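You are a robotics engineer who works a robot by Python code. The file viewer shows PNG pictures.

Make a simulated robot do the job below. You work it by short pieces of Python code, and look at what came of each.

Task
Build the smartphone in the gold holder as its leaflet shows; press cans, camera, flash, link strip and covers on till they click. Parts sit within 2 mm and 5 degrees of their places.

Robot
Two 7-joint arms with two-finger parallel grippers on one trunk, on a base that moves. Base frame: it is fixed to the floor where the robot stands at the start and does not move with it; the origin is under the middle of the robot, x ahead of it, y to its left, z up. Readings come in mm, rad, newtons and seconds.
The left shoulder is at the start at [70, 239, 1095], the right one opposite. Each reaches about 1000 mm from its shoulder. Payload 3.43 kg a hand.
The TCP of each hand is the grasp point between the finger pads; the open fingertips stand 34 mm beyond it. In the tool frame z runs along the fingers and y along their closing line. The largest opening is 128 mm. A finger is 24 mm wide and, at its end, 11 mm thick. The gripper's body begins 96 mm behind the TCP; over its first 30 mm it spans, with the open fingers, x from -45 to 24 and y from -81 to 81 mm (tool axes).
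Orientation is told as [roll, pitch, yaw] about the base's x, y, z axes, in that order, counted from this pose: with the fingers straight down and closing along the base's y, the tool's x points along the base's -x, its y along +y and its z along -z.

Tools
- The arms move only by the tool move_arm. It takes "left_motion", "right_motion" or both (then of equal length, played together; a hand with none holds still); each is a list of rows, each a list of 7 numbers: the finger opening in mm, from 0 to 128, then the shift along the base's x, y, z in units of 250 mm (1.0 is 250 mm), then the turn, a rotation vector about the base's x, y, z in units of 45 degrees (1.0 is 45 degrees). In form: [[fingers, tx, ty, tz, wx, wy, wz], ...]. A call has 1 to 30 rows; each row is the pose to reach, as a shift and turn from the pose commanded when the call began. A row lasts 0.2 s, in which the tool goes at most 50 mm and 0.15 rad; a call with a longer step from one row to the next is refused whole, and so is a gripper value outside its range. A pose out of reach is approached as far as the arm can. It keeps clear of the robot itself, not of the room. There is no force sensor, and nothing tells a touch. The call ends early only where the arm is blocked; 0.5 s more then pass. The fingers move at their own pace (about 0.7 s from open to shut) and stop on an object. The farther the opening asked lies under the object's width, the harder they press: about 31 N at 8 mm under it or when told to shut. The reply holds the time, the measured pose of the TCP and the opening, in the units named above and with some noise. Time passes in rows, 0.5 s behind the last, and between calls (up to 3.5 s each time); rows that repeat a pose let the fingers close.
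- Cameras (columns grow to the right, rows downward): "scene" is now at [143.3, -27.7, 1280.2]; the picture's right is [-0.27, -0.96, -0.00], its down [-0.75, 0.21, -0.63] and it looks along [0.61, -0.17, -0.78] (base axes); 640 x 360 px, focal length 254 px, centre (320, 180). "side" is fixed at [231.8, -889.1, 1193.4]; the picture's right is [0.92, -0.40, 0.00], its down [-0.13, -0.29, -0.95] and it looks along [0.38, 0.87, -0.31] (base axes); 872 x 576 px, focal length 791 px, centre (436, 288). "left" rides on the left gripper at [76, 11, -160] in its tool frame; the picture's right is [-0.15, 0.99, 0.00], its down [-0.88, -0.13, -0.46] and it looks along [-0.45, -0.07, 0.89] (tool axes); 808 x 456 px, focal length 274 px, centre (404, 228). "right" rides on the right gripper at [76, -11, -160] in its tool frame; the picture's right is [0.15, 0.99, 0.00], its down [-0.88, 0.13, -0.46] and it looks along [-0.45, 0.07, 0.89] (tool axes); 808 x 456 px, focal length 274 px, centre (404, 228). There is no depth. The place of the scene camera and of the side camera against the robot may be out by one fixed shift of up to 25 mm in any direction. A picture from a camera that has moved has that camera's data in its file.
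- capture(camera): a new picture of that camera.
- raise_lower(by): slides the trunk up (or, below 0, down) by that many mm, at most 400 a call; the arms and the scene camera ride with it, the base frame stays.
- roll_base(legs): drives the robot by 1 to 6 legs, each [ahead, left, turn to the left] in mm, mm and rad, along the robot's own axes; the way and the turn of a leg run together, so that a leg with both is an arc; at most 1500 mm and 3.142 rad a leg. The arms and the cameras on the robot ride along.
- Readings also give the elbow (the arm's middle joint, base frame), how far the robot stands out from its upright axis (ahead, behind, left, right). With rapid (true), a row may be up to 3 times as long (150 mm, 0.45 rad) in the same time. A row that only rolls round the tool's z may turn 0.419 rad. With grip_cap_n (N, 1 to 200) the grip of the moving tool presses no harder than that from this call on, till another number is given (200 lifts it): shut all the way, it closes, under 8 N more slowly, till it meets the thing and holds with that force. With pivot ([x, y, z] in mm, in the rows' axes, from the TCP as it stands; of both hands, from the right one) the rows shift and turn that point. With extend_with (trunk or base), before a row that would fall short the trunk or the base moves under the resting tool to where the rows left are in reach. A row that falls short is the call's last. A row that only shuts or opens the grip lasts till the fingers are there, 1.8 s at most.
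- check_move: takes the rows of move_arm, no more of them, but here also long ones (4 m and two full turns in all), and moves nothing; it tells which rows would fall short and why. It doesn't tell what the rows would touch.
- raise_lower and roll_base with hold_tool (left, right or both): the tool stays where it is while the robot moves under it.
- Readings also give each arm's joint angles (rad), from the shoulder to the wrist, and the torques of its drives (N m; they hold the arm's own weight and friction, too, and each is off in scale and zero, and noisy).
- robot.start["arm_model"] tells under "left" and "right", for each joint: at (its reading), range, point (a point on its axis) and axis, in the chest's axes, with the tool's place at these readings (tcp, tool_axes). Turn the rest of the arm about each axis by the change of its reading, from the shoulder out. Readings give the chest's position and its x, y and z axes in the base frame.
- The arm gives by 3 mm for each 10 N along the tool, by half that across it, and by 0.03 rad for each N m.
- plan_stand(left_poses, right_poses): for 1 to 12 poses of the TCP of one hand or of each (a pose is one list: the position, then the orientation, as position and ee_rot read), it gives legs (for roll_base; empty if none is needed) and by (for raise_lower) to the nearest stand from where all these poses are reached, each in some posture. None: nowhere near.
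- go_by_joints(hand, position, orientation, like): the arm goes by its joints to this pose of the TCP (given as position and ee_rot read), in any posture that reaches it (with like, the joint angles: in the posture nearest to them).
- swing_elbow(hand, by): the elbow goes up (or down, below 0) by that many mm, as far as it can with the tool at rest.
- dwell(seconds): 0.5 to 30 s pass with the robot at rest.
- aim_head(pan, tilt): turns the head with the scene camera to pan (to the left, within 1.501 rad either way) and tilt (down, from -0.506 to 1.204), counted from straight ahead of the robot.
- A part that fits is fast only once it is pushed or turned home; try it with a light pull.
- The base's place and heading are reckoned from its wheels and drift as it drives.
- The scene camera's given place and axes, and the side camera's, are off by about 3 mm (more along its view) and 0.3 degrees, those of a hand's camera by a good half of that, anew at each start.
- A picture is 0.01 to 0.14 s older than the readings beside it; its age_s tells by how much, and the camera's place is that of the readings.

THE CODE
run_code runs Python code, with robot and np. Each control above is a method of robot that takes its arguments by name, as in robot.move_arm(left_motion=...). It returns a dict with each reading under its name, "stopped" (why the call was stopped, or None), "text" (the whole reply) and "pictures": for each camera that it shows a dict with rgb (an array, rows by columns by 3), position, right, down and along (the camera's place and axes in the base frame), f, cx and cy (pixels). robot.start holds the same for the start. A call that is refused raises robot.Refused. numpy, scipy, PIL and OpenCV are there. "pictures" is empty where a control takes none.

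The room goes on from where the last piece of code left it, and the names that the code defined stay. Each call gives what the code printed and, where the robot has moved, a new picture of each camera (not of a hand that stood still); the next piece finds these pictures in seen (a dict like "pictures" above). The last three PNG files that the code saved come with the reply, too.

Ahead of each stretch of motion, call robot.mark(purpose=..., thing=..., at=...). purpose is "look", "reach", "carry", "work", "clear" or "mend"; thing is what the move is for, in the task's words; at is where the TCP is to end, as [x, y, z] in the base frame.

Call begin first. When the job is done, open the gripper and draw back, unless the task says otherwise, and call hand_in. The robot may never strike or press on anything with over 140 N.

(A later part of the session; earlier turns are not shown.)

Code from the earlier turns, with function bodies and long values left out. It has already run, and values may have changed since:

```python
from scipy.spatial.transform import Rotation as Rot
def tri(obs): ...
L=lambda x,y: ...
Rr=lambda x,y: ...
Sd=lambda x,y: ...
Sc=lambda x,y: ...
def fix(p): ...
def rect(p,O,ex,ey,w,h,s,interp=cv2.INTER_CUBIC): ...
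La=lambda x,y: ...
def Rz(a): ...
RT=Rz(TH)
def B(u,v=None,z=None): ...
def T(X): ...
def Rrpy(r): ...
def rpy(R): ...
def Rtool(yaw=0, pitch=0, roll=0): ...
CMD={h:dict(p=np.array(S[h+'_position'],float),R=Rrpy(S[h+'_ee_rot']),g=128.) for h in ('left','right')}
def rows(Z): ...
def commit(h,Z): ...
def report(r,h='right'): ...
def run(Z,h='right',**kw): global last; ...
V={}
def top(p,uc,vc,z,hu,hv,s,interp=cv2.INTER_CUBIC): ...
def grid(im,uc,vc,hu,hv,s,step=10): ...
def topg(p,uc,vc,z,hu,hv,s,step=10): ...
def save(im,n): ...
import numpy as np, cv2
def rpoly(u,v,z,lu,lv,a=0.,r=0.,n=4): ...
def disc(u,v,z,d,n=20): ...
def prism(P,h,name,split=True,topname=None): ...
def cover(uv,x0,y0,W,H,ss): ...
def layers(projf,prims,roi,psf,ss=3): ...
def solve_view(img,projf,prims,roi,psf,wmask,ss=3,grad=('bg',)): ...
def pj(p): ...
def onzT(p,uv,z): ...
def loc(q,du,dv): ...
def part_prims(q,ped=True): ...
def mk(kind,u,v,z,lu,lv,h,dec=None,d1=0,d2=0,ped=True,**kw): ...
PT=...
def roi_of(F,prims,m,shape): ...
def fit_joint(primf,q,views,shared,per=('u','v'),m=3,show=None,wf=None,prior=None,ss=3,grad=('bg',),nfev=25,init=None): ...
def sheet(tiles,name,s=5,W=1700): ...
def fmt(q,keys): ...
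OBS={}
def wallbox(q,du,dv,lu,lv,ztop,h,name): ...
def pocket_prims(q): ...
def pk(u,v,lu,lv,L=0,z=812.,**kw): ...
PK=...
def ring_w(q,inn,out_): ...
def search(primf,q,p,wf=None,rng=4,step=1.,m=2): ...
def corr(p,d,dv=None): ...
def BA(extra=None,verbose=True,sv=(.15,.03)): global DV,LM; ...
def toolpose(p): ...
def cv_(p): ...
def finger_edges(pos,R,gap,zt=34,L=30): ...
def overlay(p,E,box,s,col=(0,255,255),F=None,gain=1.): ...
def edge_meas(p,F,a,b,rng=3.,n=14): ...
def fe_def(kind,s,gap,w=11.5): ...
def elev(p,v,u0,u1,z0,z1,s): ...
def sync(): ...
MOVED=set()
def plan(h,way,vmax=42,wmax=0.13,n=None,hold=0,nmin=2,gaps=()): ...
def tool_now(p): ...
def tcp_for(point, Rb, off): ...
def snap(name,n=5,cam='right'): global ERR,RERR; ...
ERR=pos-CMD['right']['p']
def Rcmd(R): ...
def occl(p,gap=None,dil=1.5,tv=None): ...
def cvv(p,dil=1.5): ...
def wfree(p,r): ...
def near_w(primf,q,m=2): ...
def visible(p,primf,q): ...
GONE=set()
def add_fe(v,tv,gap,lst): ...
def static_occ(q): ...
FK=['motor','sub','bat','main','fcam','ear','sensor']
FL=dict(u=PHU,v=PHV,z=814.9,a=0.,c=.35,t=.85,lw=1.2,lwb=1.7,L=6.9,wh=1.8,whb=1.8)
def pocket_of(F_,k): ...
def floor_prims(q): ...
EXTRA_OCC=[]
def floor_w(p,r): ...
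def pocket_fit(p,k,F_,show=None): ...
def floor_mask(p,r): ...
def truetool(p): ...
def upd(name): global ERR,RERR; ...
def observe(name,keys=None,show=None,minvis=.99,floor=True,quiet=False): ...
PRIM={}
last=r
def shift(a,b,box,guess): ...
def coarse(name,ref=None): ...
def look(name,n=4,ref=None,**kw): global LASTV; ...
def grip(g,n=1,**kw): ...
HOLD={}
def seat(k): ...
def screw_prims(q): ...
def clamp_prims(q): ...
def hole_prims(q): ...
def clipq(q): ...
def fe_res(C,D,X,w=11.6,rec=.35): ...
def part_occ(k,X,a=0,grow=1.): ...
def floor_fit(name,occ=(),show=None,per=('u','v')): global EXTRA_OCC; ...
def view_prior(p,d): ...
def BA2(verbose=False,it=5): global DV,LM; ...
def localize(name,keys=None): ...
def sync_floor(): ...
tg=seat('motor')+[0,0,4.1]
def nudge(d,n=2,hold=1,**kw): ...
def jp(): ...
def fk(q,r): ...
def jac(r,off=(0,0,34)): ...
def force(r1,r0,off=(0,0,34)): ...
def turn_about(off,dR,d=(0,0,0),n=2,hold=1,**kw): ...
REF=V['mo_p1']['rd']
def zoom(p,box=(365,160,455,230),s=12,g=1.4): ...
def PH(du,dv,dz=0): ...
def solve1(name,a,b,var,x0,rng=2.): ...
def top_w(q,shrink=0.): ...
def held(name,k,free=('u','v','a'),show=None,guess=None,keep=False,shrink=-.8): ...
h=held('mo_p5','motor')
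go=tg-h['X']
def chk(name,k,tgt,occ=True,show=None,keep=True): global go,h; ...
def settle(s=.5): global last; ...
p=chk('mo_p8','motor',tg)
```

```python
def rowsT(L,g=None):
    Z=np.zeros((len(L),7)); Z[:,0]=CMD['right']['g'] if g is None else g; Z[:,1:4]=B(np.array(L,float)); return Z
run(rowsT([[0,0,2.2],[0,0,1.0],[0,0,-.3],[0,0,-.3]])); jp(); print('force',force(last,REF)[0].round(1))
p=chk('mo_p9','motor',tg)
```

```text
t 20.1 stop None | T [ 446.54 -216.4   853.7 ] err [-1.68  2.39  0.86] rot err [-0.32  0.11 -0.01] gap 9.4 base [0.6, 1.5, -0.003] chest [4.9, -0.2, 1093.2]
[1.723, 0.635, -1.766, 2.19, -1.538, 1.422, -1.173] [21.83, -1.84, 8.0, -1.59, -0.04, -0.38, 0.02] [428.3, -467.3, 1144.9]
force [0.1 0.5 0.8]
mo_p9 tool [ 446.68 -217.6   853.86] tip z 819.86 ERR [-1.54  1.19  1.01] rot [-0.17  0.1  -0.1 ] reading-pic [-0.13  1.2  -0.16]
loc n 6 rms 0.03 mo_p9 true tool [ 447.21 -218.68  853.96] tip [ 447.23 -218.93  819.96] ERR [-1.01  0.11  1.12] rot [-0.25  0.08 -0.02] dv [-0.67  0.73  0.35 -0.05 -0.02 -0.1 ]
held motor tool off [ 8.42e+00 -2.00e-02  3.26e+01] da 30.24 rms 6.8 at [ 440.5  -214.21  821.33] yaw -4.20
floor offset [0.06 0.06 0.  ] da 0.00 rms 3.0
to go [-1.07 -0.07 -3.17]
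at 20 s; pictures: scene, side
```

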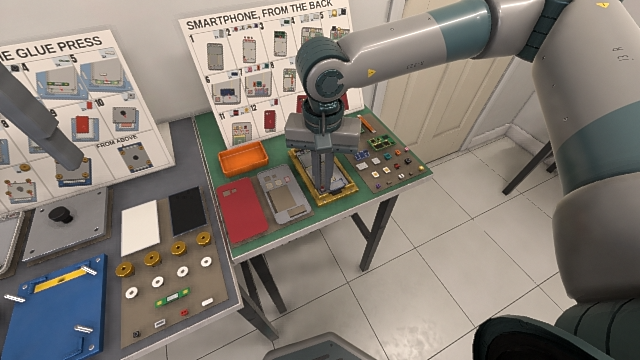

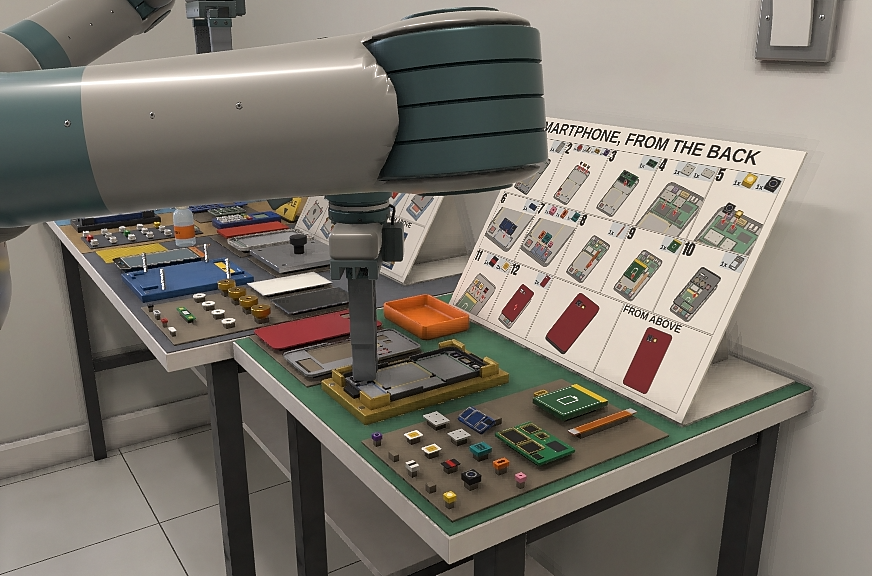

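```python
run(rowsT([[-1.05,-.05,2.4],[-1.05,-.05,1.2],[-1.05,-.05,0.05],[-1.05,-.05,0.05]])); jp(); print('force',force(last,REF)[0].round(1))
p=chk('mo_p10','motor',tg)
```

```text
t 21.0 stop None | T [ 445.79 -217.79  853.8 ] err [-1.38  1.05  0.91] rot err [-0.2   0.09 -0.12] gap 9.4 base [0.6, 1.5, -0.003] chest [4.9, -0.1, 1093.3]
[1.723, 0.639, -1.766, 2.196, -1.539, 1.422, -1.169] [20.88, -0.72, 8.05, -0.01, -0.05, -0.26, 0.02] [429.1, -465.6, 1140.9]
force [-0.2  0.1 -0.3]
mo_p10 tool [ 445.55 -218.24  854.  ] tip z 820.00 ERR [-1.62  0.6   1.11] rot [-0.21  0.   -0.08] reading-pic [ 0.25  0.45 -0.2 ]
loc n 6 rms 0.03 mo_p10 true tool [ 445.68 -218.79  853.96] tip [ 445.73 -219.03  819.96] ERR [-1.49  0.05  1.06] rot [-0.23  0.04 -0.04] dv [-0.39  0.37  0.21  0.02 -0.01 -0.05]
held motor tool off [8.40e+00 2.00e-02 3.26e+01] da 30.24 rms 6.5 at [ 439.   -214.3   821.31] yaw -4.22
floor offset [0.05 0.02 0.  ] da 0.00 rms 2.7
to go [ 0.43 -0.01 -3.16]
at 21 s; pictures: scene, side
```

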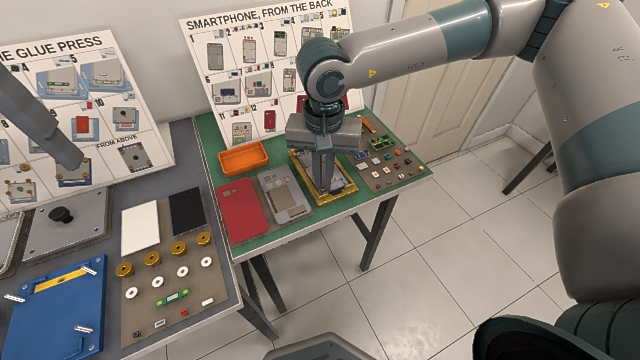

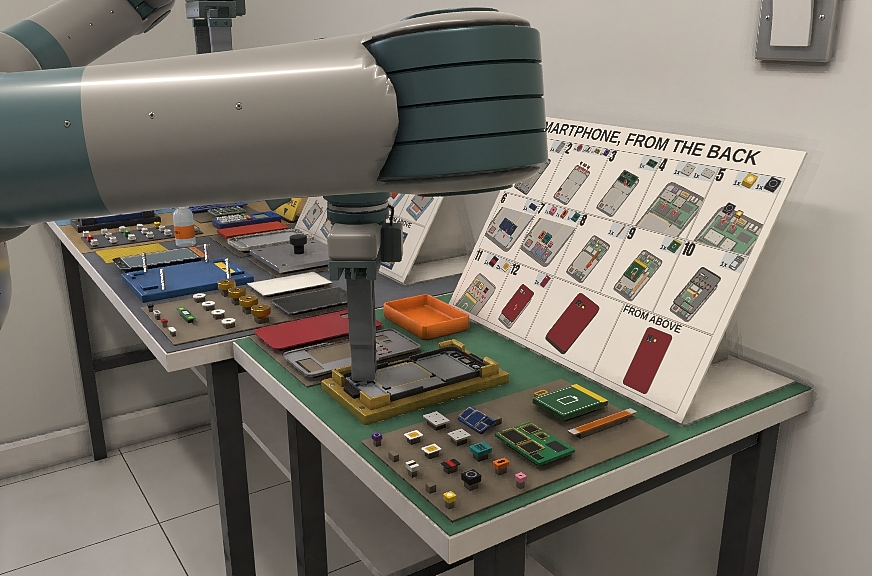

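```python
run(rowsT([[.4,0,.1],[.8,0,.15],[.8,0,.15],[.8,0,.15]])); jp(); print('force',force(last,REF)[0].round(1))
p=chk('mo_p11','motor',tg)
```

```text
t 21.9 stop None | T [ 447.55 -218.2   853.2 ] err [-0.42  0.64  0.16] rot err [-0.31  0.03 -0.01] gap 9.4 base [0.6, 1.5, -0.003] chest [4.9, -0.1, 1093.2]
[1.723, 0.637, -1.765, 2.192, -1.538, 1.424, -1.171] [22.87, -0.93, 7.85, -0.62, -0.09, -0.27, 0.05] [429.7, -468.0, 1142.8]
force [-0.  -0.   2.3]
mo_p11 tool [ 447.68 -218.23  854.06] tip z 820.06 ERR [-0.29  0.61  1.01] rot [-0.24  0.06 -0.01] reading-pic [-0.13  0.04 -0.86]
loc n 6 rms 0.03 mo_p11 true tool [ 446.71 -218.66  854.07] tip [ 446.72 -218.91  820.07] ERR [-1.26  0.18  1.03] rot [-0.25  0.1  -0.05] dv [-0.69 -0.5  -0.32  0.03 -0.04  0.02]
held motor tool off [ 8.42  0.   32.6 ] da 30.24 rms 6.8 at [ 439.99 -214.18  821.44] yaw -4.23
floor offset [0.08 0.05 0.  ] da 0.00 rms 3.0
to go [-0.53 -0.1  -3.28]
at 22 s; pictures: scene, side
```

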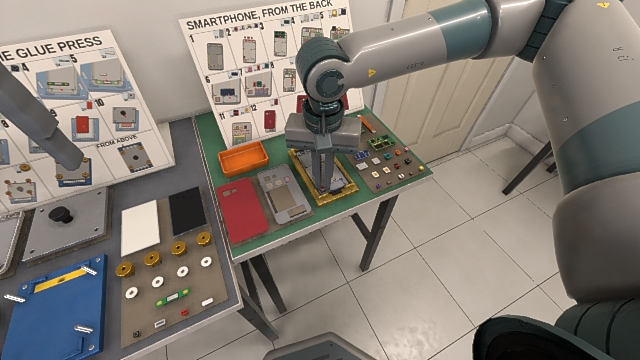

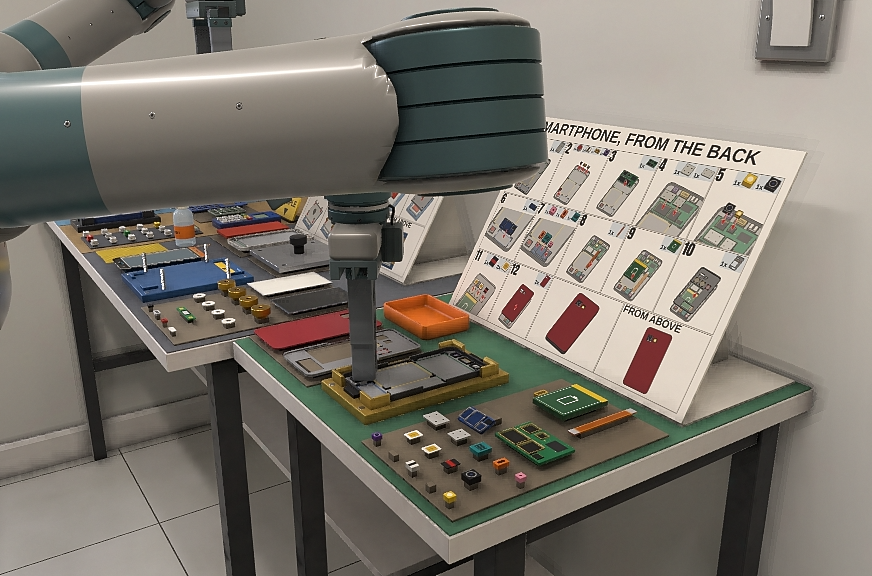

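```python
run(rowsT([[-.48,-.05,0]]*3)); jp()
p=chk('mo_p12','motor',tg)
```

```text
t 22.6 stop None | T [ 447.57 -218.1   853.3 ] err [0.08 0.79 0.26] rot err [-0.23  0.05 -0.06] gap 9.4 base [0.6, 1.5, -0.003] chest [4.9, -0.1, 1093.2]
[1.723, 0.637, -1.765, 2.192, -1.538, 1.422, -1.171] [22.3, -0.82, 8.05, -1.04, -0.06, -0.18, 0.07] [429.7, -468.0, 1142.8]
mo_p12 tool [ 447.72 -218.22  854.17] tip z 820.17 ERR [0.23 0.67 1.13] rot [-0.24  0.04 -0.  ] reading-pic [-0.15  0.12 -0.87]
loc n 6 rms 0.04 mo_p12 true tool [ 446.71 -218.6   854.18] tip [ 446.72 -218.84  820.18] ERR [-0.78  0.29  1.14] rot [-0.24  0.1  -0.04] dv [-0.67 -0.5  -0.34  0.05 -0.04  0.02]
held motor tool off [ 8.43  0.   32.6 ] da 30.24 rms 6.8 at [ 439.99 -214.11  821.55] yaw -4.22
floor offset [0.08 0.06 0.  ] da 0.00 rms 3.0
to go [-0.54 -0.16 -3.39]
at 23 s; pictures: scene, side
```

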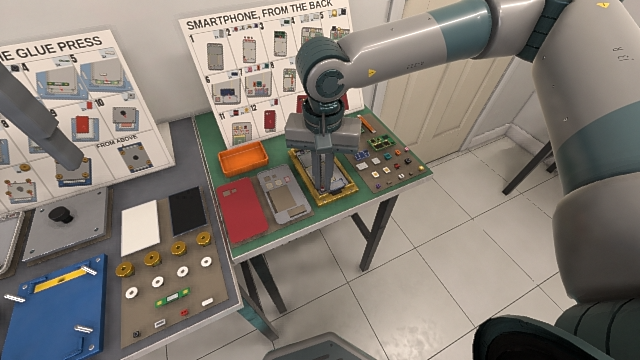

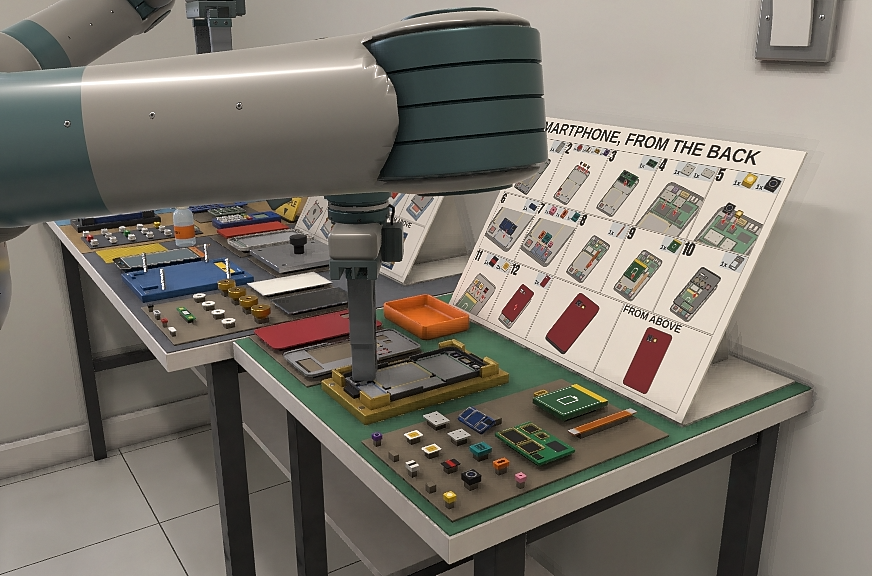

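```python
run(rowsT([[-.15,-.1,-.25]]*3)); jp()
p=chk('mo_p13','motor',tg)
```

```text
t 23.3 stop None | T [ 447.45 -218.18  853.  ] err [0.11 0.81 0.21] rot err [-0.17 -0.07  0.05] gap 9.4 base [0.6, 1.5, -0.003] chest [4.9, -0.1, 1093.3]
[1.721, 0.639, -1.765, 2.194, -1.539, 1.422, -1.171] [21.12, -0.16, 7.56, -0.43, 0.23, -0.14, 0.06] [431.8, -469.7, 1142.3]
mo_p13 tool [ 447.55 -218.3   853.81] tip z 819.81 ERR [0.21 0.69 1.02] rot [-0.17 -0.03 -0.02] reading-pic [-0.1   0.12 -0.81]
loc n 6 rms 0.03 mo_p13 true tool [ 446.59 -218.76  853.91] tip [ 446.65 -218.95  819.91] ERR [-0.75  0.23  1.12] rot [-0.15  0.01 -0.03] dv [-0.83 -0.43 -0.39  0.04 -0.    0.02]
held motor tool off [8.42e+00 3.00e-02 3.26e+01] da 30.24 rms 6.8 at [ 439.92 -214.23  821.27] yaw -4.22
floor offset [0.07 0.01 0.  ] da 0.00 rms 2.9
to go [-0.48 -0.09 -3.12]
at 23 s; pictures: scene, side
```

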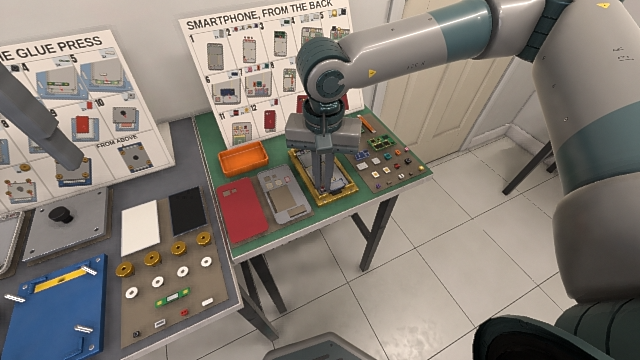

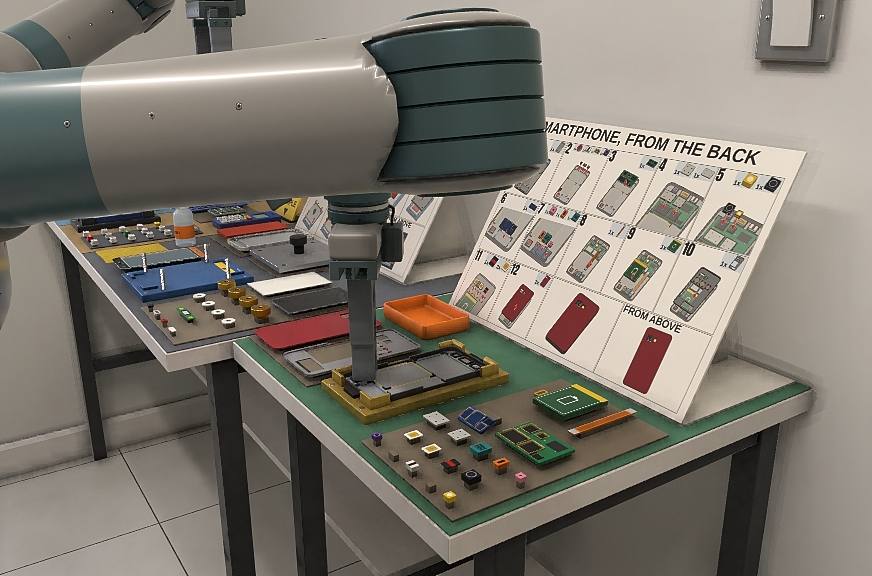

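```python
robot.mark(purpose='clear',thing='vibration motor (red disc)',at=CMD['right']['p'].round(1).tolist())
grip(13.5,2); jp()
p=look('mo_r'); pos,R=truetool(p)
def placed(name,k,X,a=0,show=None,free=('u','v','a'),shrink=-.8):
    p=cvv(V[name],dil=0); q=dict(PT[k],u=X[0],v=X[1],z=X[2],pu=0,a=a); f=PRIM.get(k,part_prims)
    if q['kind']=='round': free=('u','v')
    for it in range(2):
        o,e=fit_joint(f,q,[p],[],per=free,wf=top_w(q,shrink),grad=('d1','body'),m=3,nfev=12,show=show if it else None); q=o[0]
    print('placed',k,'off seat',(np.array([q['u'],q['v'],q['z']])-X).round(2),'yaw %.2f'%(q['a']-a),'rms %.1f'%e); return q
tiles=[]; placed('mo_r','motor',tg,show=tiles); sheet(tiles+[zoom(p,s=1)],'a.png',12)
```

```text
t 24.7 stop None | T [ 446.44 -218.71  853.3 ] err [-0.9   0.28  0.51] rot err [-0.19  0.3  -0.01] gap 12.8 base [0.6, 1.5, -0.003] chest [4.7, 0.1, 1093.2]
[1.721, 0.639, -1.765, 2.194, -1.536, 1.422, -1.173] [21.18, 0.76, 7.84, -1.57, -0.19, -0.05, 0.0] [431.8, -469.7, 1142.3]
mo_r tool [ 445.57 -217.95  853.51] tip z 819.52 ERR [-1.77  1.04  0.72] rot [-0.1   0.19 -0.02] reading-pic [ 0.88 -0.76 -0.21]
loc n 6 rms 0.03 mo_r true tool [ 445.75 -218.77  853.91] tip [ 445.69 -218.96  819.91] ERR [-1.59  0.22  1.11] rot [-0.15  0.21 -0.01] dv [-0.5   0.64 -0.11  0.   -0.05 -0.04]
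placed motor off seat [0.01 0.14 0.  ] yaw 0.00 rms 7.3
at 25 s; pictures: scene, right, side, a.png
```

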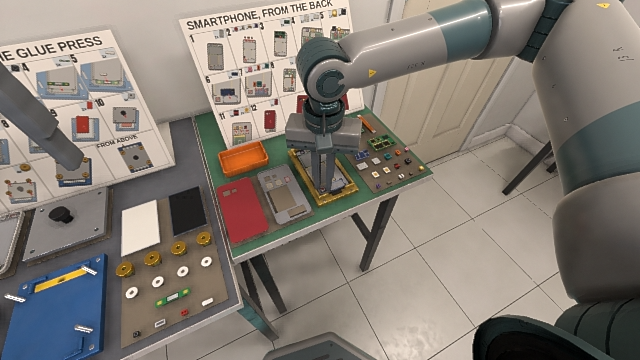

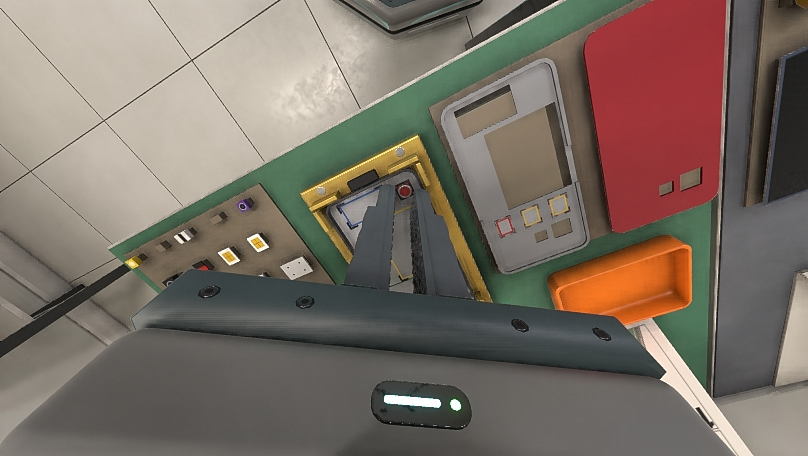

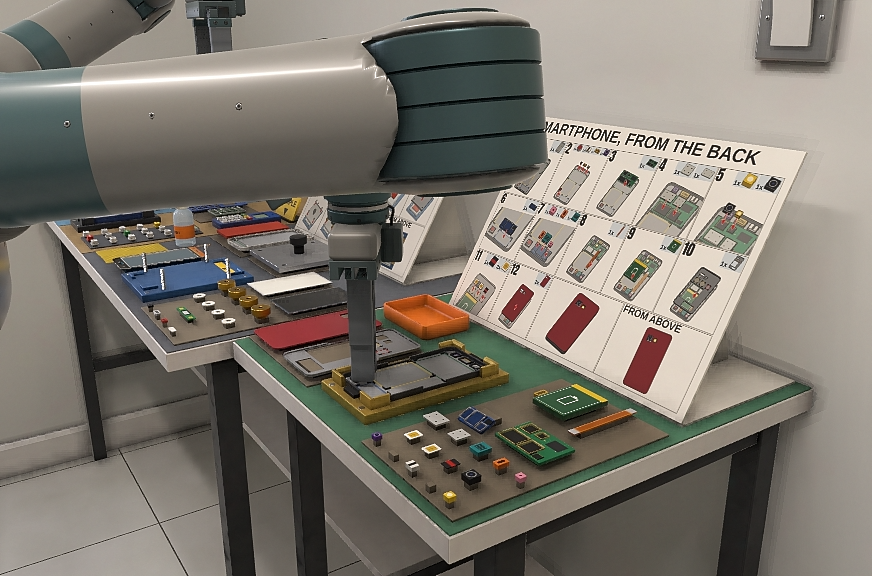

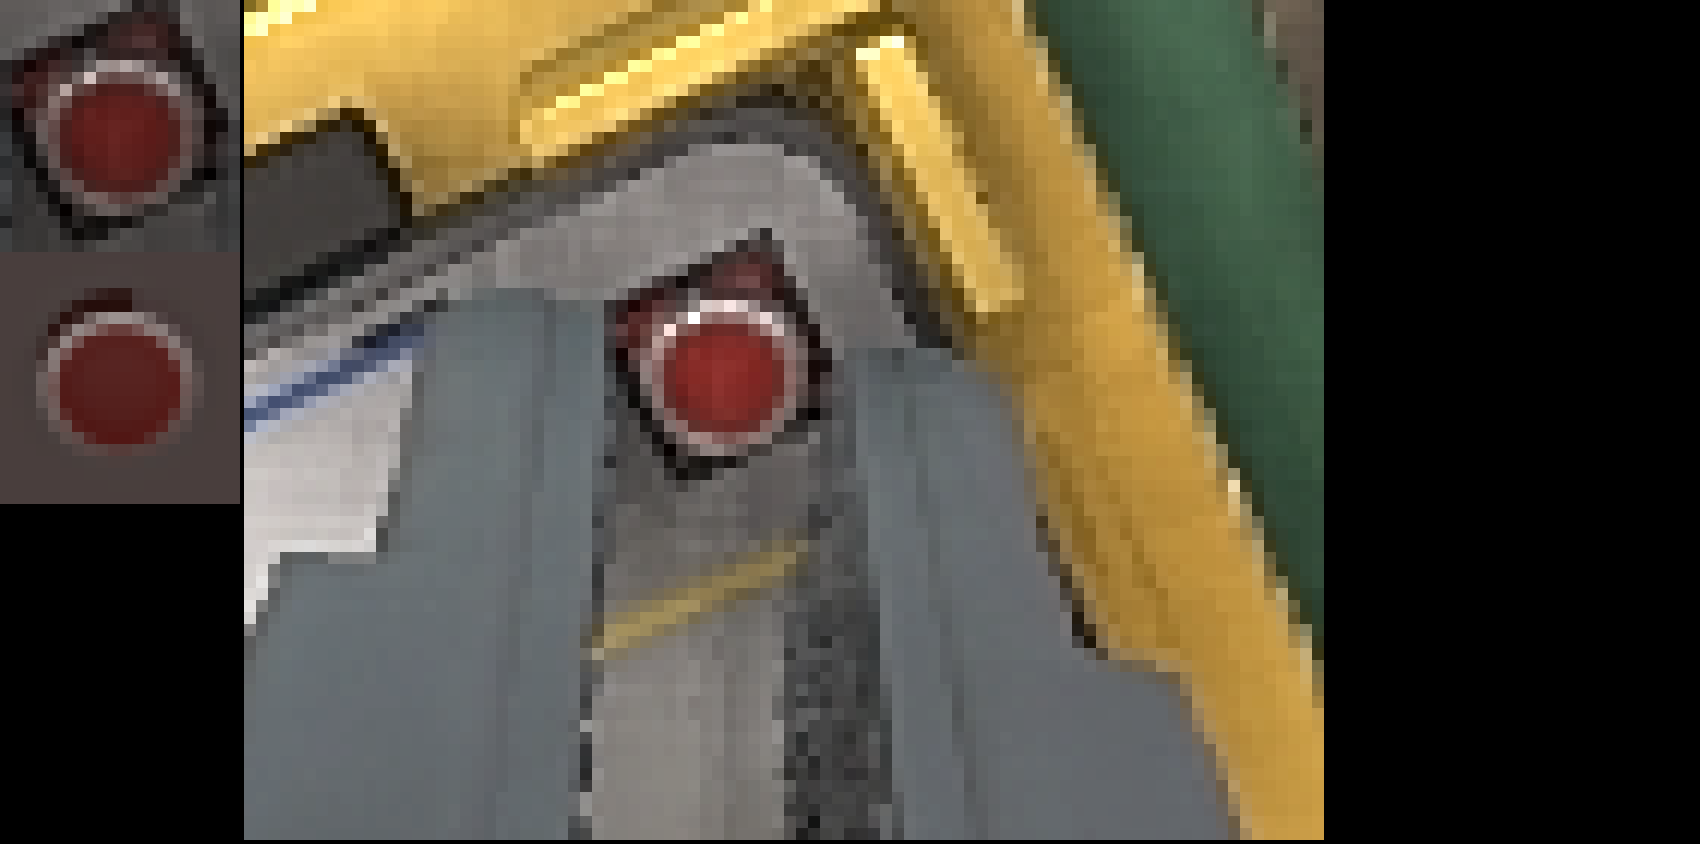

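```python
PLACED={}
def register(k,q):
    PLACED[k]=q; PT[k]=dict(q,pu=0); EXTRA_OCC.extend(part_occ(k,[q['u'],q['v'],q['z']],q['a'])); GONE.add('p_'+k)
register('motor',placed('mo_r','motor',tg))
HIST=[]
ERR0=B([-1.3,.5,1.25])
def Rc0(R): return Rot.from_rotvec(-B(np.radians([-.08,0,0.0]))).as_matrix()@R
def travel(goal,R,rise=13,zmid=878,drop=9,gaps=(),hold=1,err=None,**kw):
    c=CMD['right']['p']; g=goal-(ERR0 if err is None else err); R1=Rc0(R); Rm_=Rot.from_rotvec(Rot.from_matrix(R1@CMD['right']['R'].T).as_rotvec()/2).as_matrix()@CMD['right']['R']
    mid=(c+g)/2; mid[2]=max(zmid,c[2]+rise+3,g[2]+drop+3)
    Z=plan('right',[(c+[0,0,rise],None),(mid,Rm_),(g+[0,0,drop],R1),(g,R1)],hold=hold,gaps=gaps); print('rows',len(Z)); return run(Z,**kw)
def descend(goal,R=None,n=None,hold=2,gaps=(),err=None,**kw):
    c=CMD['right']; d=goal-(ERR if err is None else err)-c['p']; w=np.zeros(3) if R is None else Rot.from_matrix(Rcmd(R)@c['R'].T).as_rotvec()
    n=n or int(np.clip(np.ceil(abs(d[2])/2.6),1,4)); t=np.arange(1,n+1)/n; lat=np.minimum(t*2,1) if n>1 else t
    Z=np.zeros((n+hold,7)); Z[:n,1:3]=lat[:,None]*d[:2]; Z[:n,3]=t*d[2]; Z[:n,4:]=lat[:,None]*w; Z[n:]=Z[n-1]; Z[:,0]=c['g']
    for i,g in gaps: Z[i:,0]=g
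    print('step',T(d).round(2)); return run(Z,**kw)
def ctr(k): return np.array([PT[k]['u'],PT[k]['v'],PT[k]['z']])
def intool(name,X): pos,R=truetool(V[name]); return (B(X)-pos)@R
Rp=Rtool(-.3); OFF=np.array([-7.5,0,33.7]); k='sensor'
goal=tcp_for(ctr(k),Rp,OFF); robot.mark(purpose='reach',thing='white sensor',at=goal.round(1).tolist())
travel(goal+[0,0,7],Rp,gaps=[(3,16.5)]); jp()
p=look('se_h',ref='mo_h'); print('in tool',intool('se_h',ctr(k)).round(2))
tiles=[]; placed('se_h','motor',tg,show=tiles); sheet(tiles+[zoom(p,s=1)],'a.png',12)
```

```text
placed motor off seat [0.01 0.14 0.  ] yaw 0.00 rms 7.3
rows 11
t 27.8 stop None | T [ 388.9  -399.51  854.  ] err [-0.85  0.16  0.11] rot err [ 0.09  0.06 -0.2 ] gap 16.4 base [0.6, 1.5, -0.003] chest [3.2, -0.7, 1093.3]
[1.754, 1.141, -1.799, 2.281, -1.555, 1.47, -2.176] [15.23, -2.78, 8.31, -0.25, 0.04, -0.19, -0.03] [277.7, -618.8, 1123.8]
se_h tool [ 388.49 -398.03  854.37] tip z 820.37 ERR [-1.27  1.64  0.49] rot [ 0.26  0.1  -0.21] reading-pic [ 0.41 -1.48 -0.37]
loc n 3 rms 0.03 se_h true tool [ 388.38 -399.01  855.09] tip [ 388.34 -398.83  821.09] ERR [-1.37  0.66  1.2 ] rot [ 0.22  0.07 -0.2 ] dv [-0.84  0.06 -0.75 -0.02 -0.04 -0.02]
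in tool [-7.63 -0.35 40.64]
placed motor off seat [0.  0.2 0. ] yaw 0.00 rms 6.5
at 28 s; pictures: scene, right, side, a.png
```

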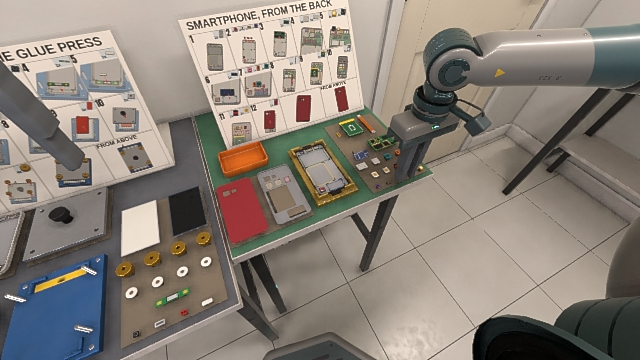

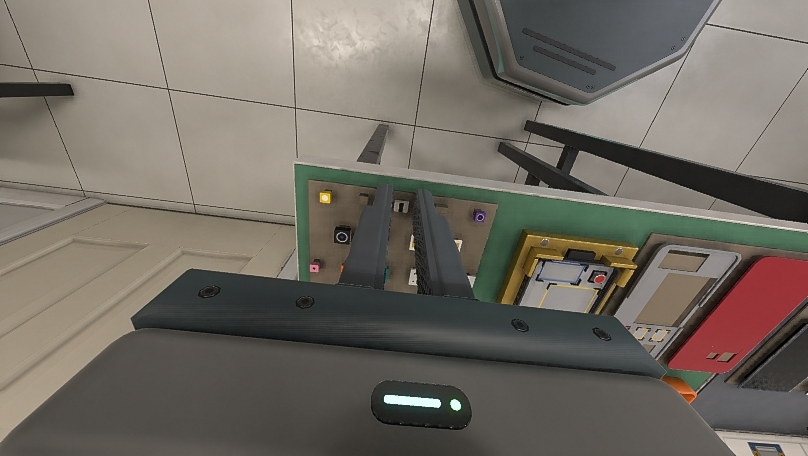

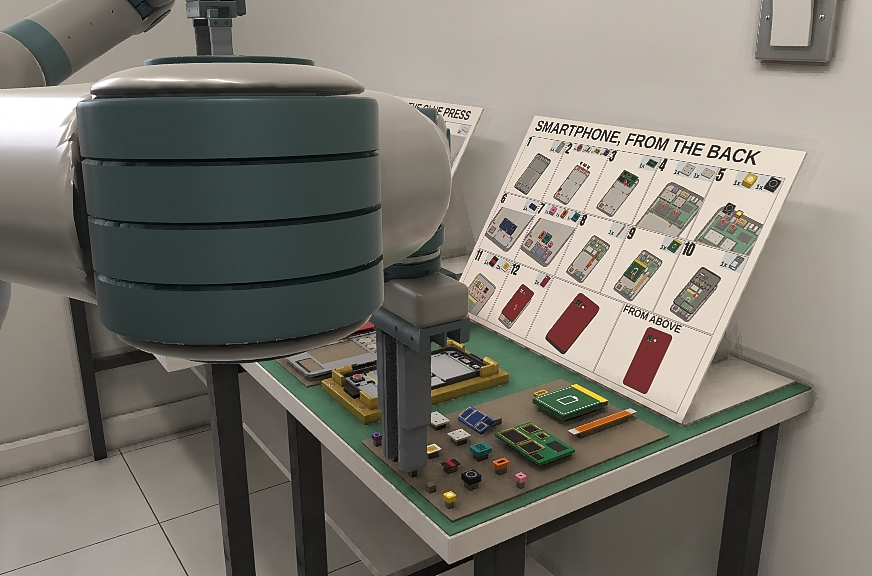

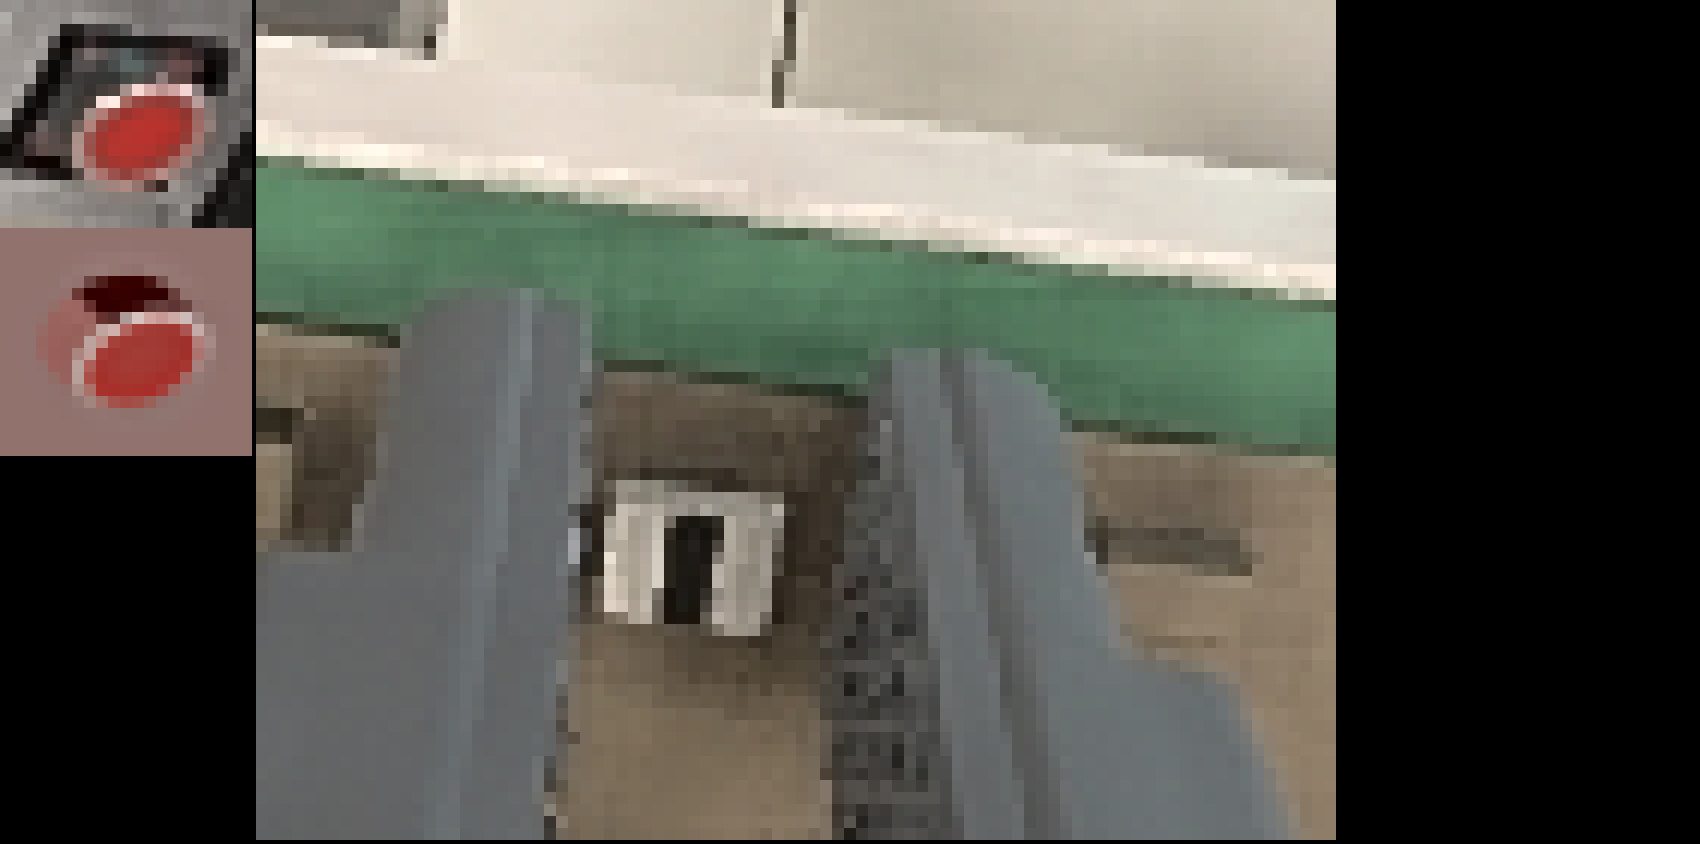

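```python
def fit_lm(p,k,show=None):
    q=PT[k]; f=PRIM.get(k,part_prims)
    if q.get('placed'): o,e=fit_joint(f,q,[p],[],wf=top_w(q,q.get('shrink',-.6)),grad=('d1','body'),m=3,nfev=8,show=show)
    else: o,e=fit_joint(f,q,[p],[],wf=near_w(f,q,2),m=3,nfev=8,show=show)
    return o[0]
def observe(name,keys=None,show=None,minvis=.8,floor=True,quiet=False):
    p=cvv(V[name]); out={}
    for k in (list(PT) if keys is None else keys):
        if k in GONE or k in MOVED or k not in PT or k not in LM: continue
        q=PT[k]; f=PRIM.get(k,part_prims)
        if visible(p,f,q)<q.get('minvis',minvis): continue
        a=fit_lm(p,k,show)
        OBS.setdefault(k,{})[name]=pj(p)([a['u'],a['v'],a['z']]); out[k]=(round(float(a['u']-q['u']),2),round(float(a['v']-q['v']),2))
    if floor:
        for k in FK:
            if 'p_'+k in GONE or visible(p,pocket_prims,PK['p_'+k])<(.7 if k in('bat','main','sub') else .99): continue
            a=pocket_fit(p,k,FL,show); q=PK['p_'+k]
            OBS['p_'+k][name]=pj(p)([a['u'],a['v'],a['z']]); out['p_'+k]=(round(float(a['u']-q['u']),2),round(float(a['v']-q['v']),2))
    if not quiet: print(out)
def register(k,q,views=(),occ=True,**kw):
    n=k+'@'; PT[n]=dict(q,pu=0,placed=True,**kw); LM[n]=np.array([q['u'],q['v'],q['z']]); OBS[n]={}; GONE.add('p_'+k); GONE.add(k); MOVED.add(k)
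    if k in PRIM: PRIM[n]=PRIM[k]
    if occ: EXTRA_OCC.extend(part_occ(k,LM[n],q['a']))
    for v in views: observe(v,[n],floor=False,minvis=.3)
_BA2=BA2
def BA2(**kw):
    keep={k:LM[k] for k in LM if len(OBS.get(k,{}))<2}; _BA2(**kw); LM.update(keep)
register('motor',PLACED['motor'],['mo_r','se_h'],occ=False)
p=look('se_h',ref='mo_h'); print([k for k in OBS if 'se_h' in OBS[k]]); print('in tool',intool('se_h',ctr('sensor')).round(2))
descend(goal,Rp); jp()
p=look('se_d'); print('in tool',intool('se_d',ctr('sensor')).round(2))
```

```text
{'motor@': (0.0, 0.03)}
{'motor@': (-0.08, 0.07)}
loc n 5 rms 0.04 se_h true tool [ 388.4  -398.99  855.08] tip [ 388.36 -398.82  821.08] ERR [-1.35  0.68  1.2 ] rot [ 0.21  0.08 -0.21] dv [-0.78  0.09 -0.74 -0.01 -0.05 -0.02]
['flash', 'sensor', 'fcam', 'p_sub', 'motor@']
in tool [-7.61 -0.36 40.64]
step [ 0.05 -0.18 -6.95]
t 28.8 stop None | T [ 388.15 -398.57  846.9 ] err [-1.66  1.28 -0.04] rot err [-0.3  -0.15  0.1 ] gap 16.4 base [0.6, 1.5, -0.003] chest [3.2, -0.7, 1093.3]
[1.74, 1.138, -1.806, 2.286, -1.58, 1.466, -2.173] [15.63, -2.12, 7.6, -0.37, -0.09, -0.25, -0.01] [278.8, -615.2, 1119.9]
se_d tool [ 387.9  -398.8   847.85] tip z 813.85 ERR [-1.9   1.05  0.91] rot [-0.14 -0.06  0.1 ] reading-pic [ 0.25  0.23 -0.95]
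loc n 5 rms 0.04 se_d true tool [ 387.93 -399.09  848.06] tip [ 388.04 -399.31  814.06] ERR [-1.88  0.75  1.12] rot [-0.16 -0.1   0.08] dv [-0.23 -0.03 -0.2  -0.04 -0.02  0.01]
in tool [-7.92  0.1  33.65]
at 29 s; pictures: scene, right, side
```

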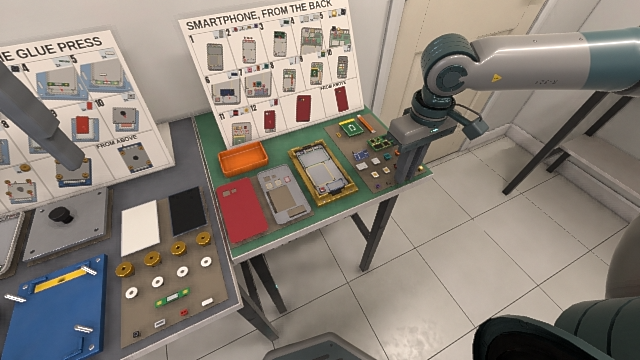

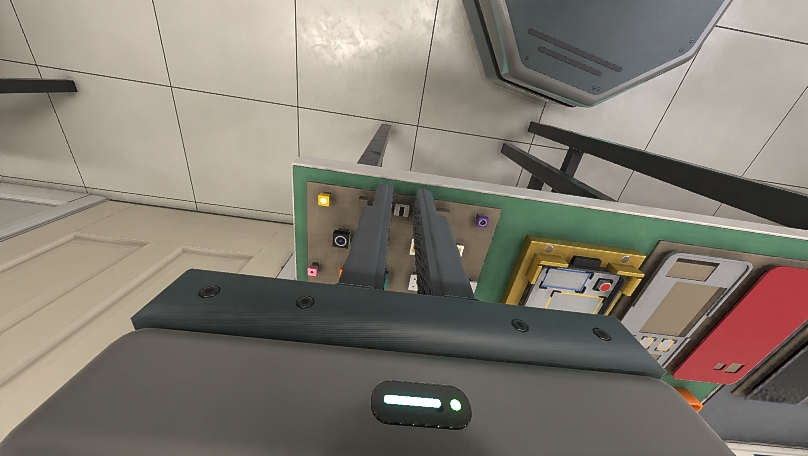

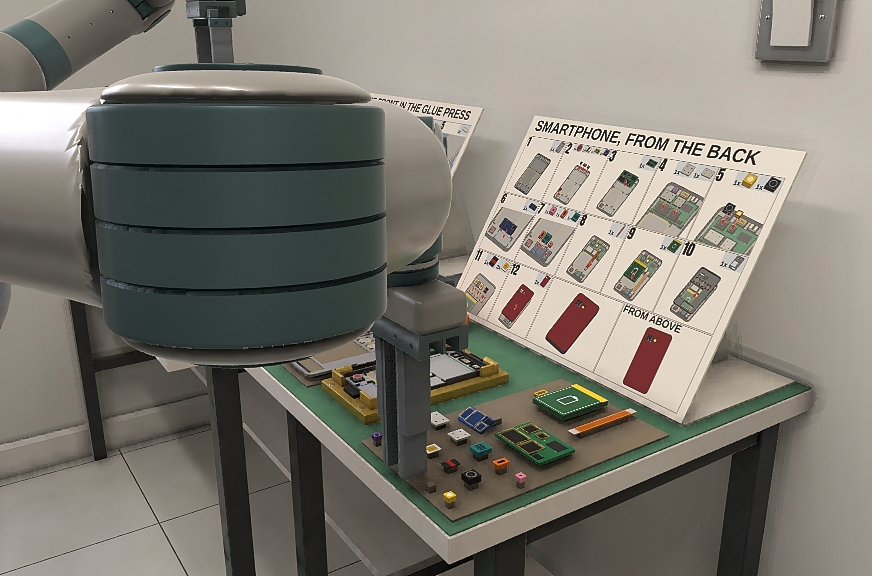

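```python
k='sensor'; MOVED.add(k)
grip(0,1,grip_cap_n=4); jp()
p=look('se_g'); g=intool('se_g',ctr(k)); print('in tool',g.round(2)); tiles=[]
held('se_g',k,guess=[g[0],0,g[2]],show=tiles); sheet(tiles+[zoom(p,s=1,g=1.8)],'a.png',12)
```

```text
t 29.6 stop None | T [ 387.94 -398.63  847.  ] err [-1.87  1.21  0.06] rot err [-0.3  -0.04  0.1 ] gap 10.7 base [0.6, 1.5, -0.003] chest [3.2, -0.7, 1093.3]
[1.74, 1.138, -1.806, 2.286, -1.578, 1.466, -2.175] [15.83, -2.23, 7.97, -1.15, 0.09, -0.15, 0.03] [278.8, -615.2, 1119.9]
se_g tool [ 387.74 -398.85  847.95] tip z 813.95 ERR [-2.07  1.    1.01] rot [-0.09  0.02  0.11] reading-pic [ 0.2   0.21 -0.95]
loc n 4 rms 0.05 se_g true tool [ 387.71 -399.16  848.32] tip [ 387.76 -399.37  814.32] ERR [-2.1   0.68  1.38] rot [-0.13 -0.01  0.1 ] dv [-0.18  0.02 -0.36 -0.02 -0.04 -0.01]
in tool [-8.2   0.16 33.89]
held sensor tool off [-8.59  0.04 33.89] da 0.85 rms 3.6 at [ 396.35 -399.32  814.44] yaw 0.86
at 30 s; pictures: scene, right, side, a.png
```

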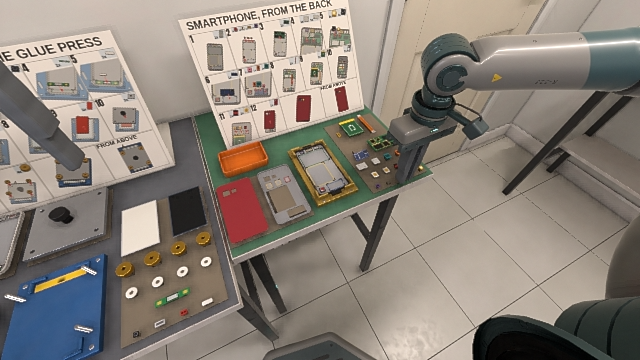

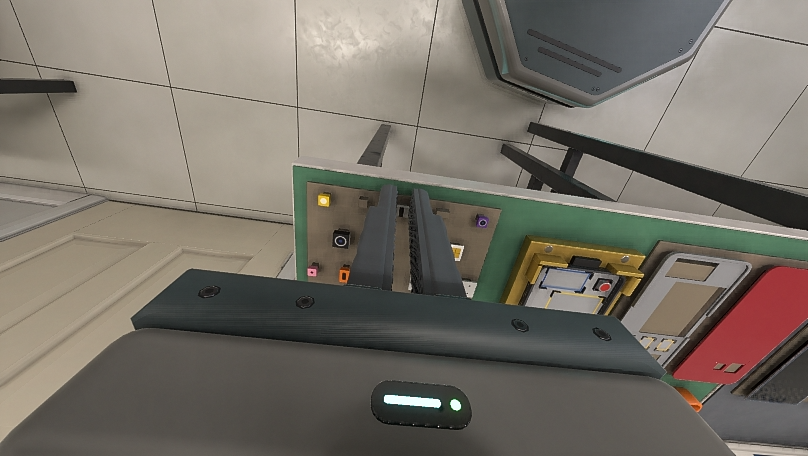

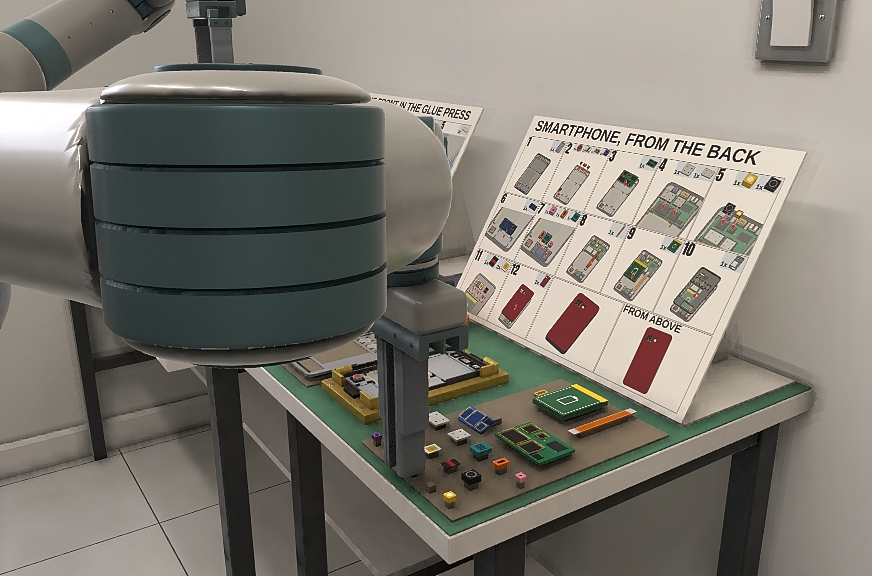

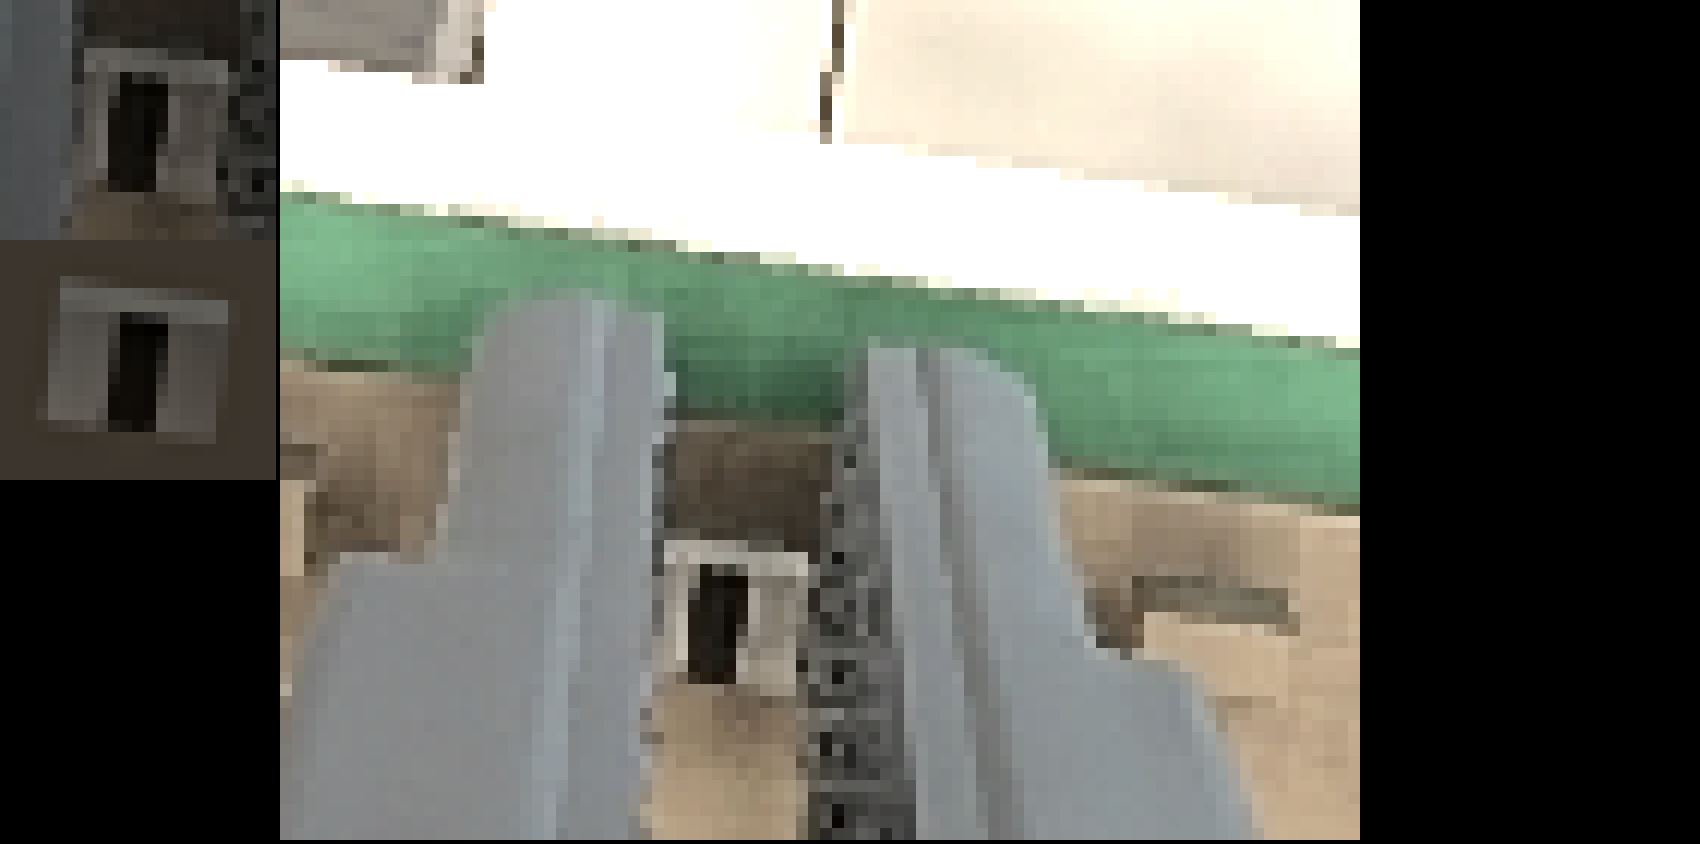

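```python
GONE.add(k); HOLD[k]['da']=0.; HOLD[k]['off'][2]=33.8
tg=seat(k)+[0,0,4.4]; Rp=Rtool(FL['a'])
def part_goal(k,X,R): return tcp_for(X,R,HOLD[k]['off'])
robot.mark(purpose='carry',thing='white sensor',at=part_goal(k,tg+[0,0,1.7],Rp).round(1).tolist())
travel(part_goal(k,tg+[0,0,6.5],Rp),Rp,zmid=876); jp()
tiles=[]; p=look('se_p1',ref='ph0'); print([x for x in OBS if 'se_p1' in OBS[x]]); h=held('se_p1',k,show=tiles,free=('u','v')); d=floor_fit('se_p1',part_occ(k,h['X'])); go=tg+d-h['X']; print('to go',go.round(2))
sheet(tiles+[zoom(p,s=1,g=1.8)],'a.png',12)
```

```text
rows 11
t 32.7 stop None | T [ 559.04 -259.89  857.5 ] err [-1.95  0.19 -0.01] rot err [-0.08  0.06 -0.28] gap 10.8 base [0.6, 1.5, -0.003] chest [4.5, 0.4, 1096.7]
[1.695, 0.609, -1.745, 1.813, -1.499, 1.445, -2.117] [25.24, 0.55, 9.29, -1.02, 0.05, -0.2, -0.01] [437.8, -458.9, 1135.2]
se_p1 tool [ 559.86 -260.33  858.88] tip z 824.88 ERR [-1.13 -0.26  1.37] rot [-0.02  0.13 -0.22] reading-pic [-0.82  0.44 -1.38]
loc n 8 rms 0.05 se_p1 true tool [ 559.18 -260.62  858.54] tip [ 559.11 -260.59  824.54] ERR [-1.81 -0.55  1.03] rot [-0.02  0.11 -0.19] dv [-0.23 -0.84 -0.02 -0.01  0.01 -0.03]
['can1', 'can2', 'p_bat', 'p_main', 'm_sim2', 'm_sim1', 'm_sd', 'motor@']
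held sensor tool off [-8.7   0.07 33.8 ] da 0.00 rms 4.3 at [ 567.8  -260.59  824.72] yaw -0.47
floor offset [0.01 0.01 0.  ] da 0.00 rms 6.9
to go [ 0.48  1.03 -6.26]
at 33 s; pictures: scene, right, side, a.png
```

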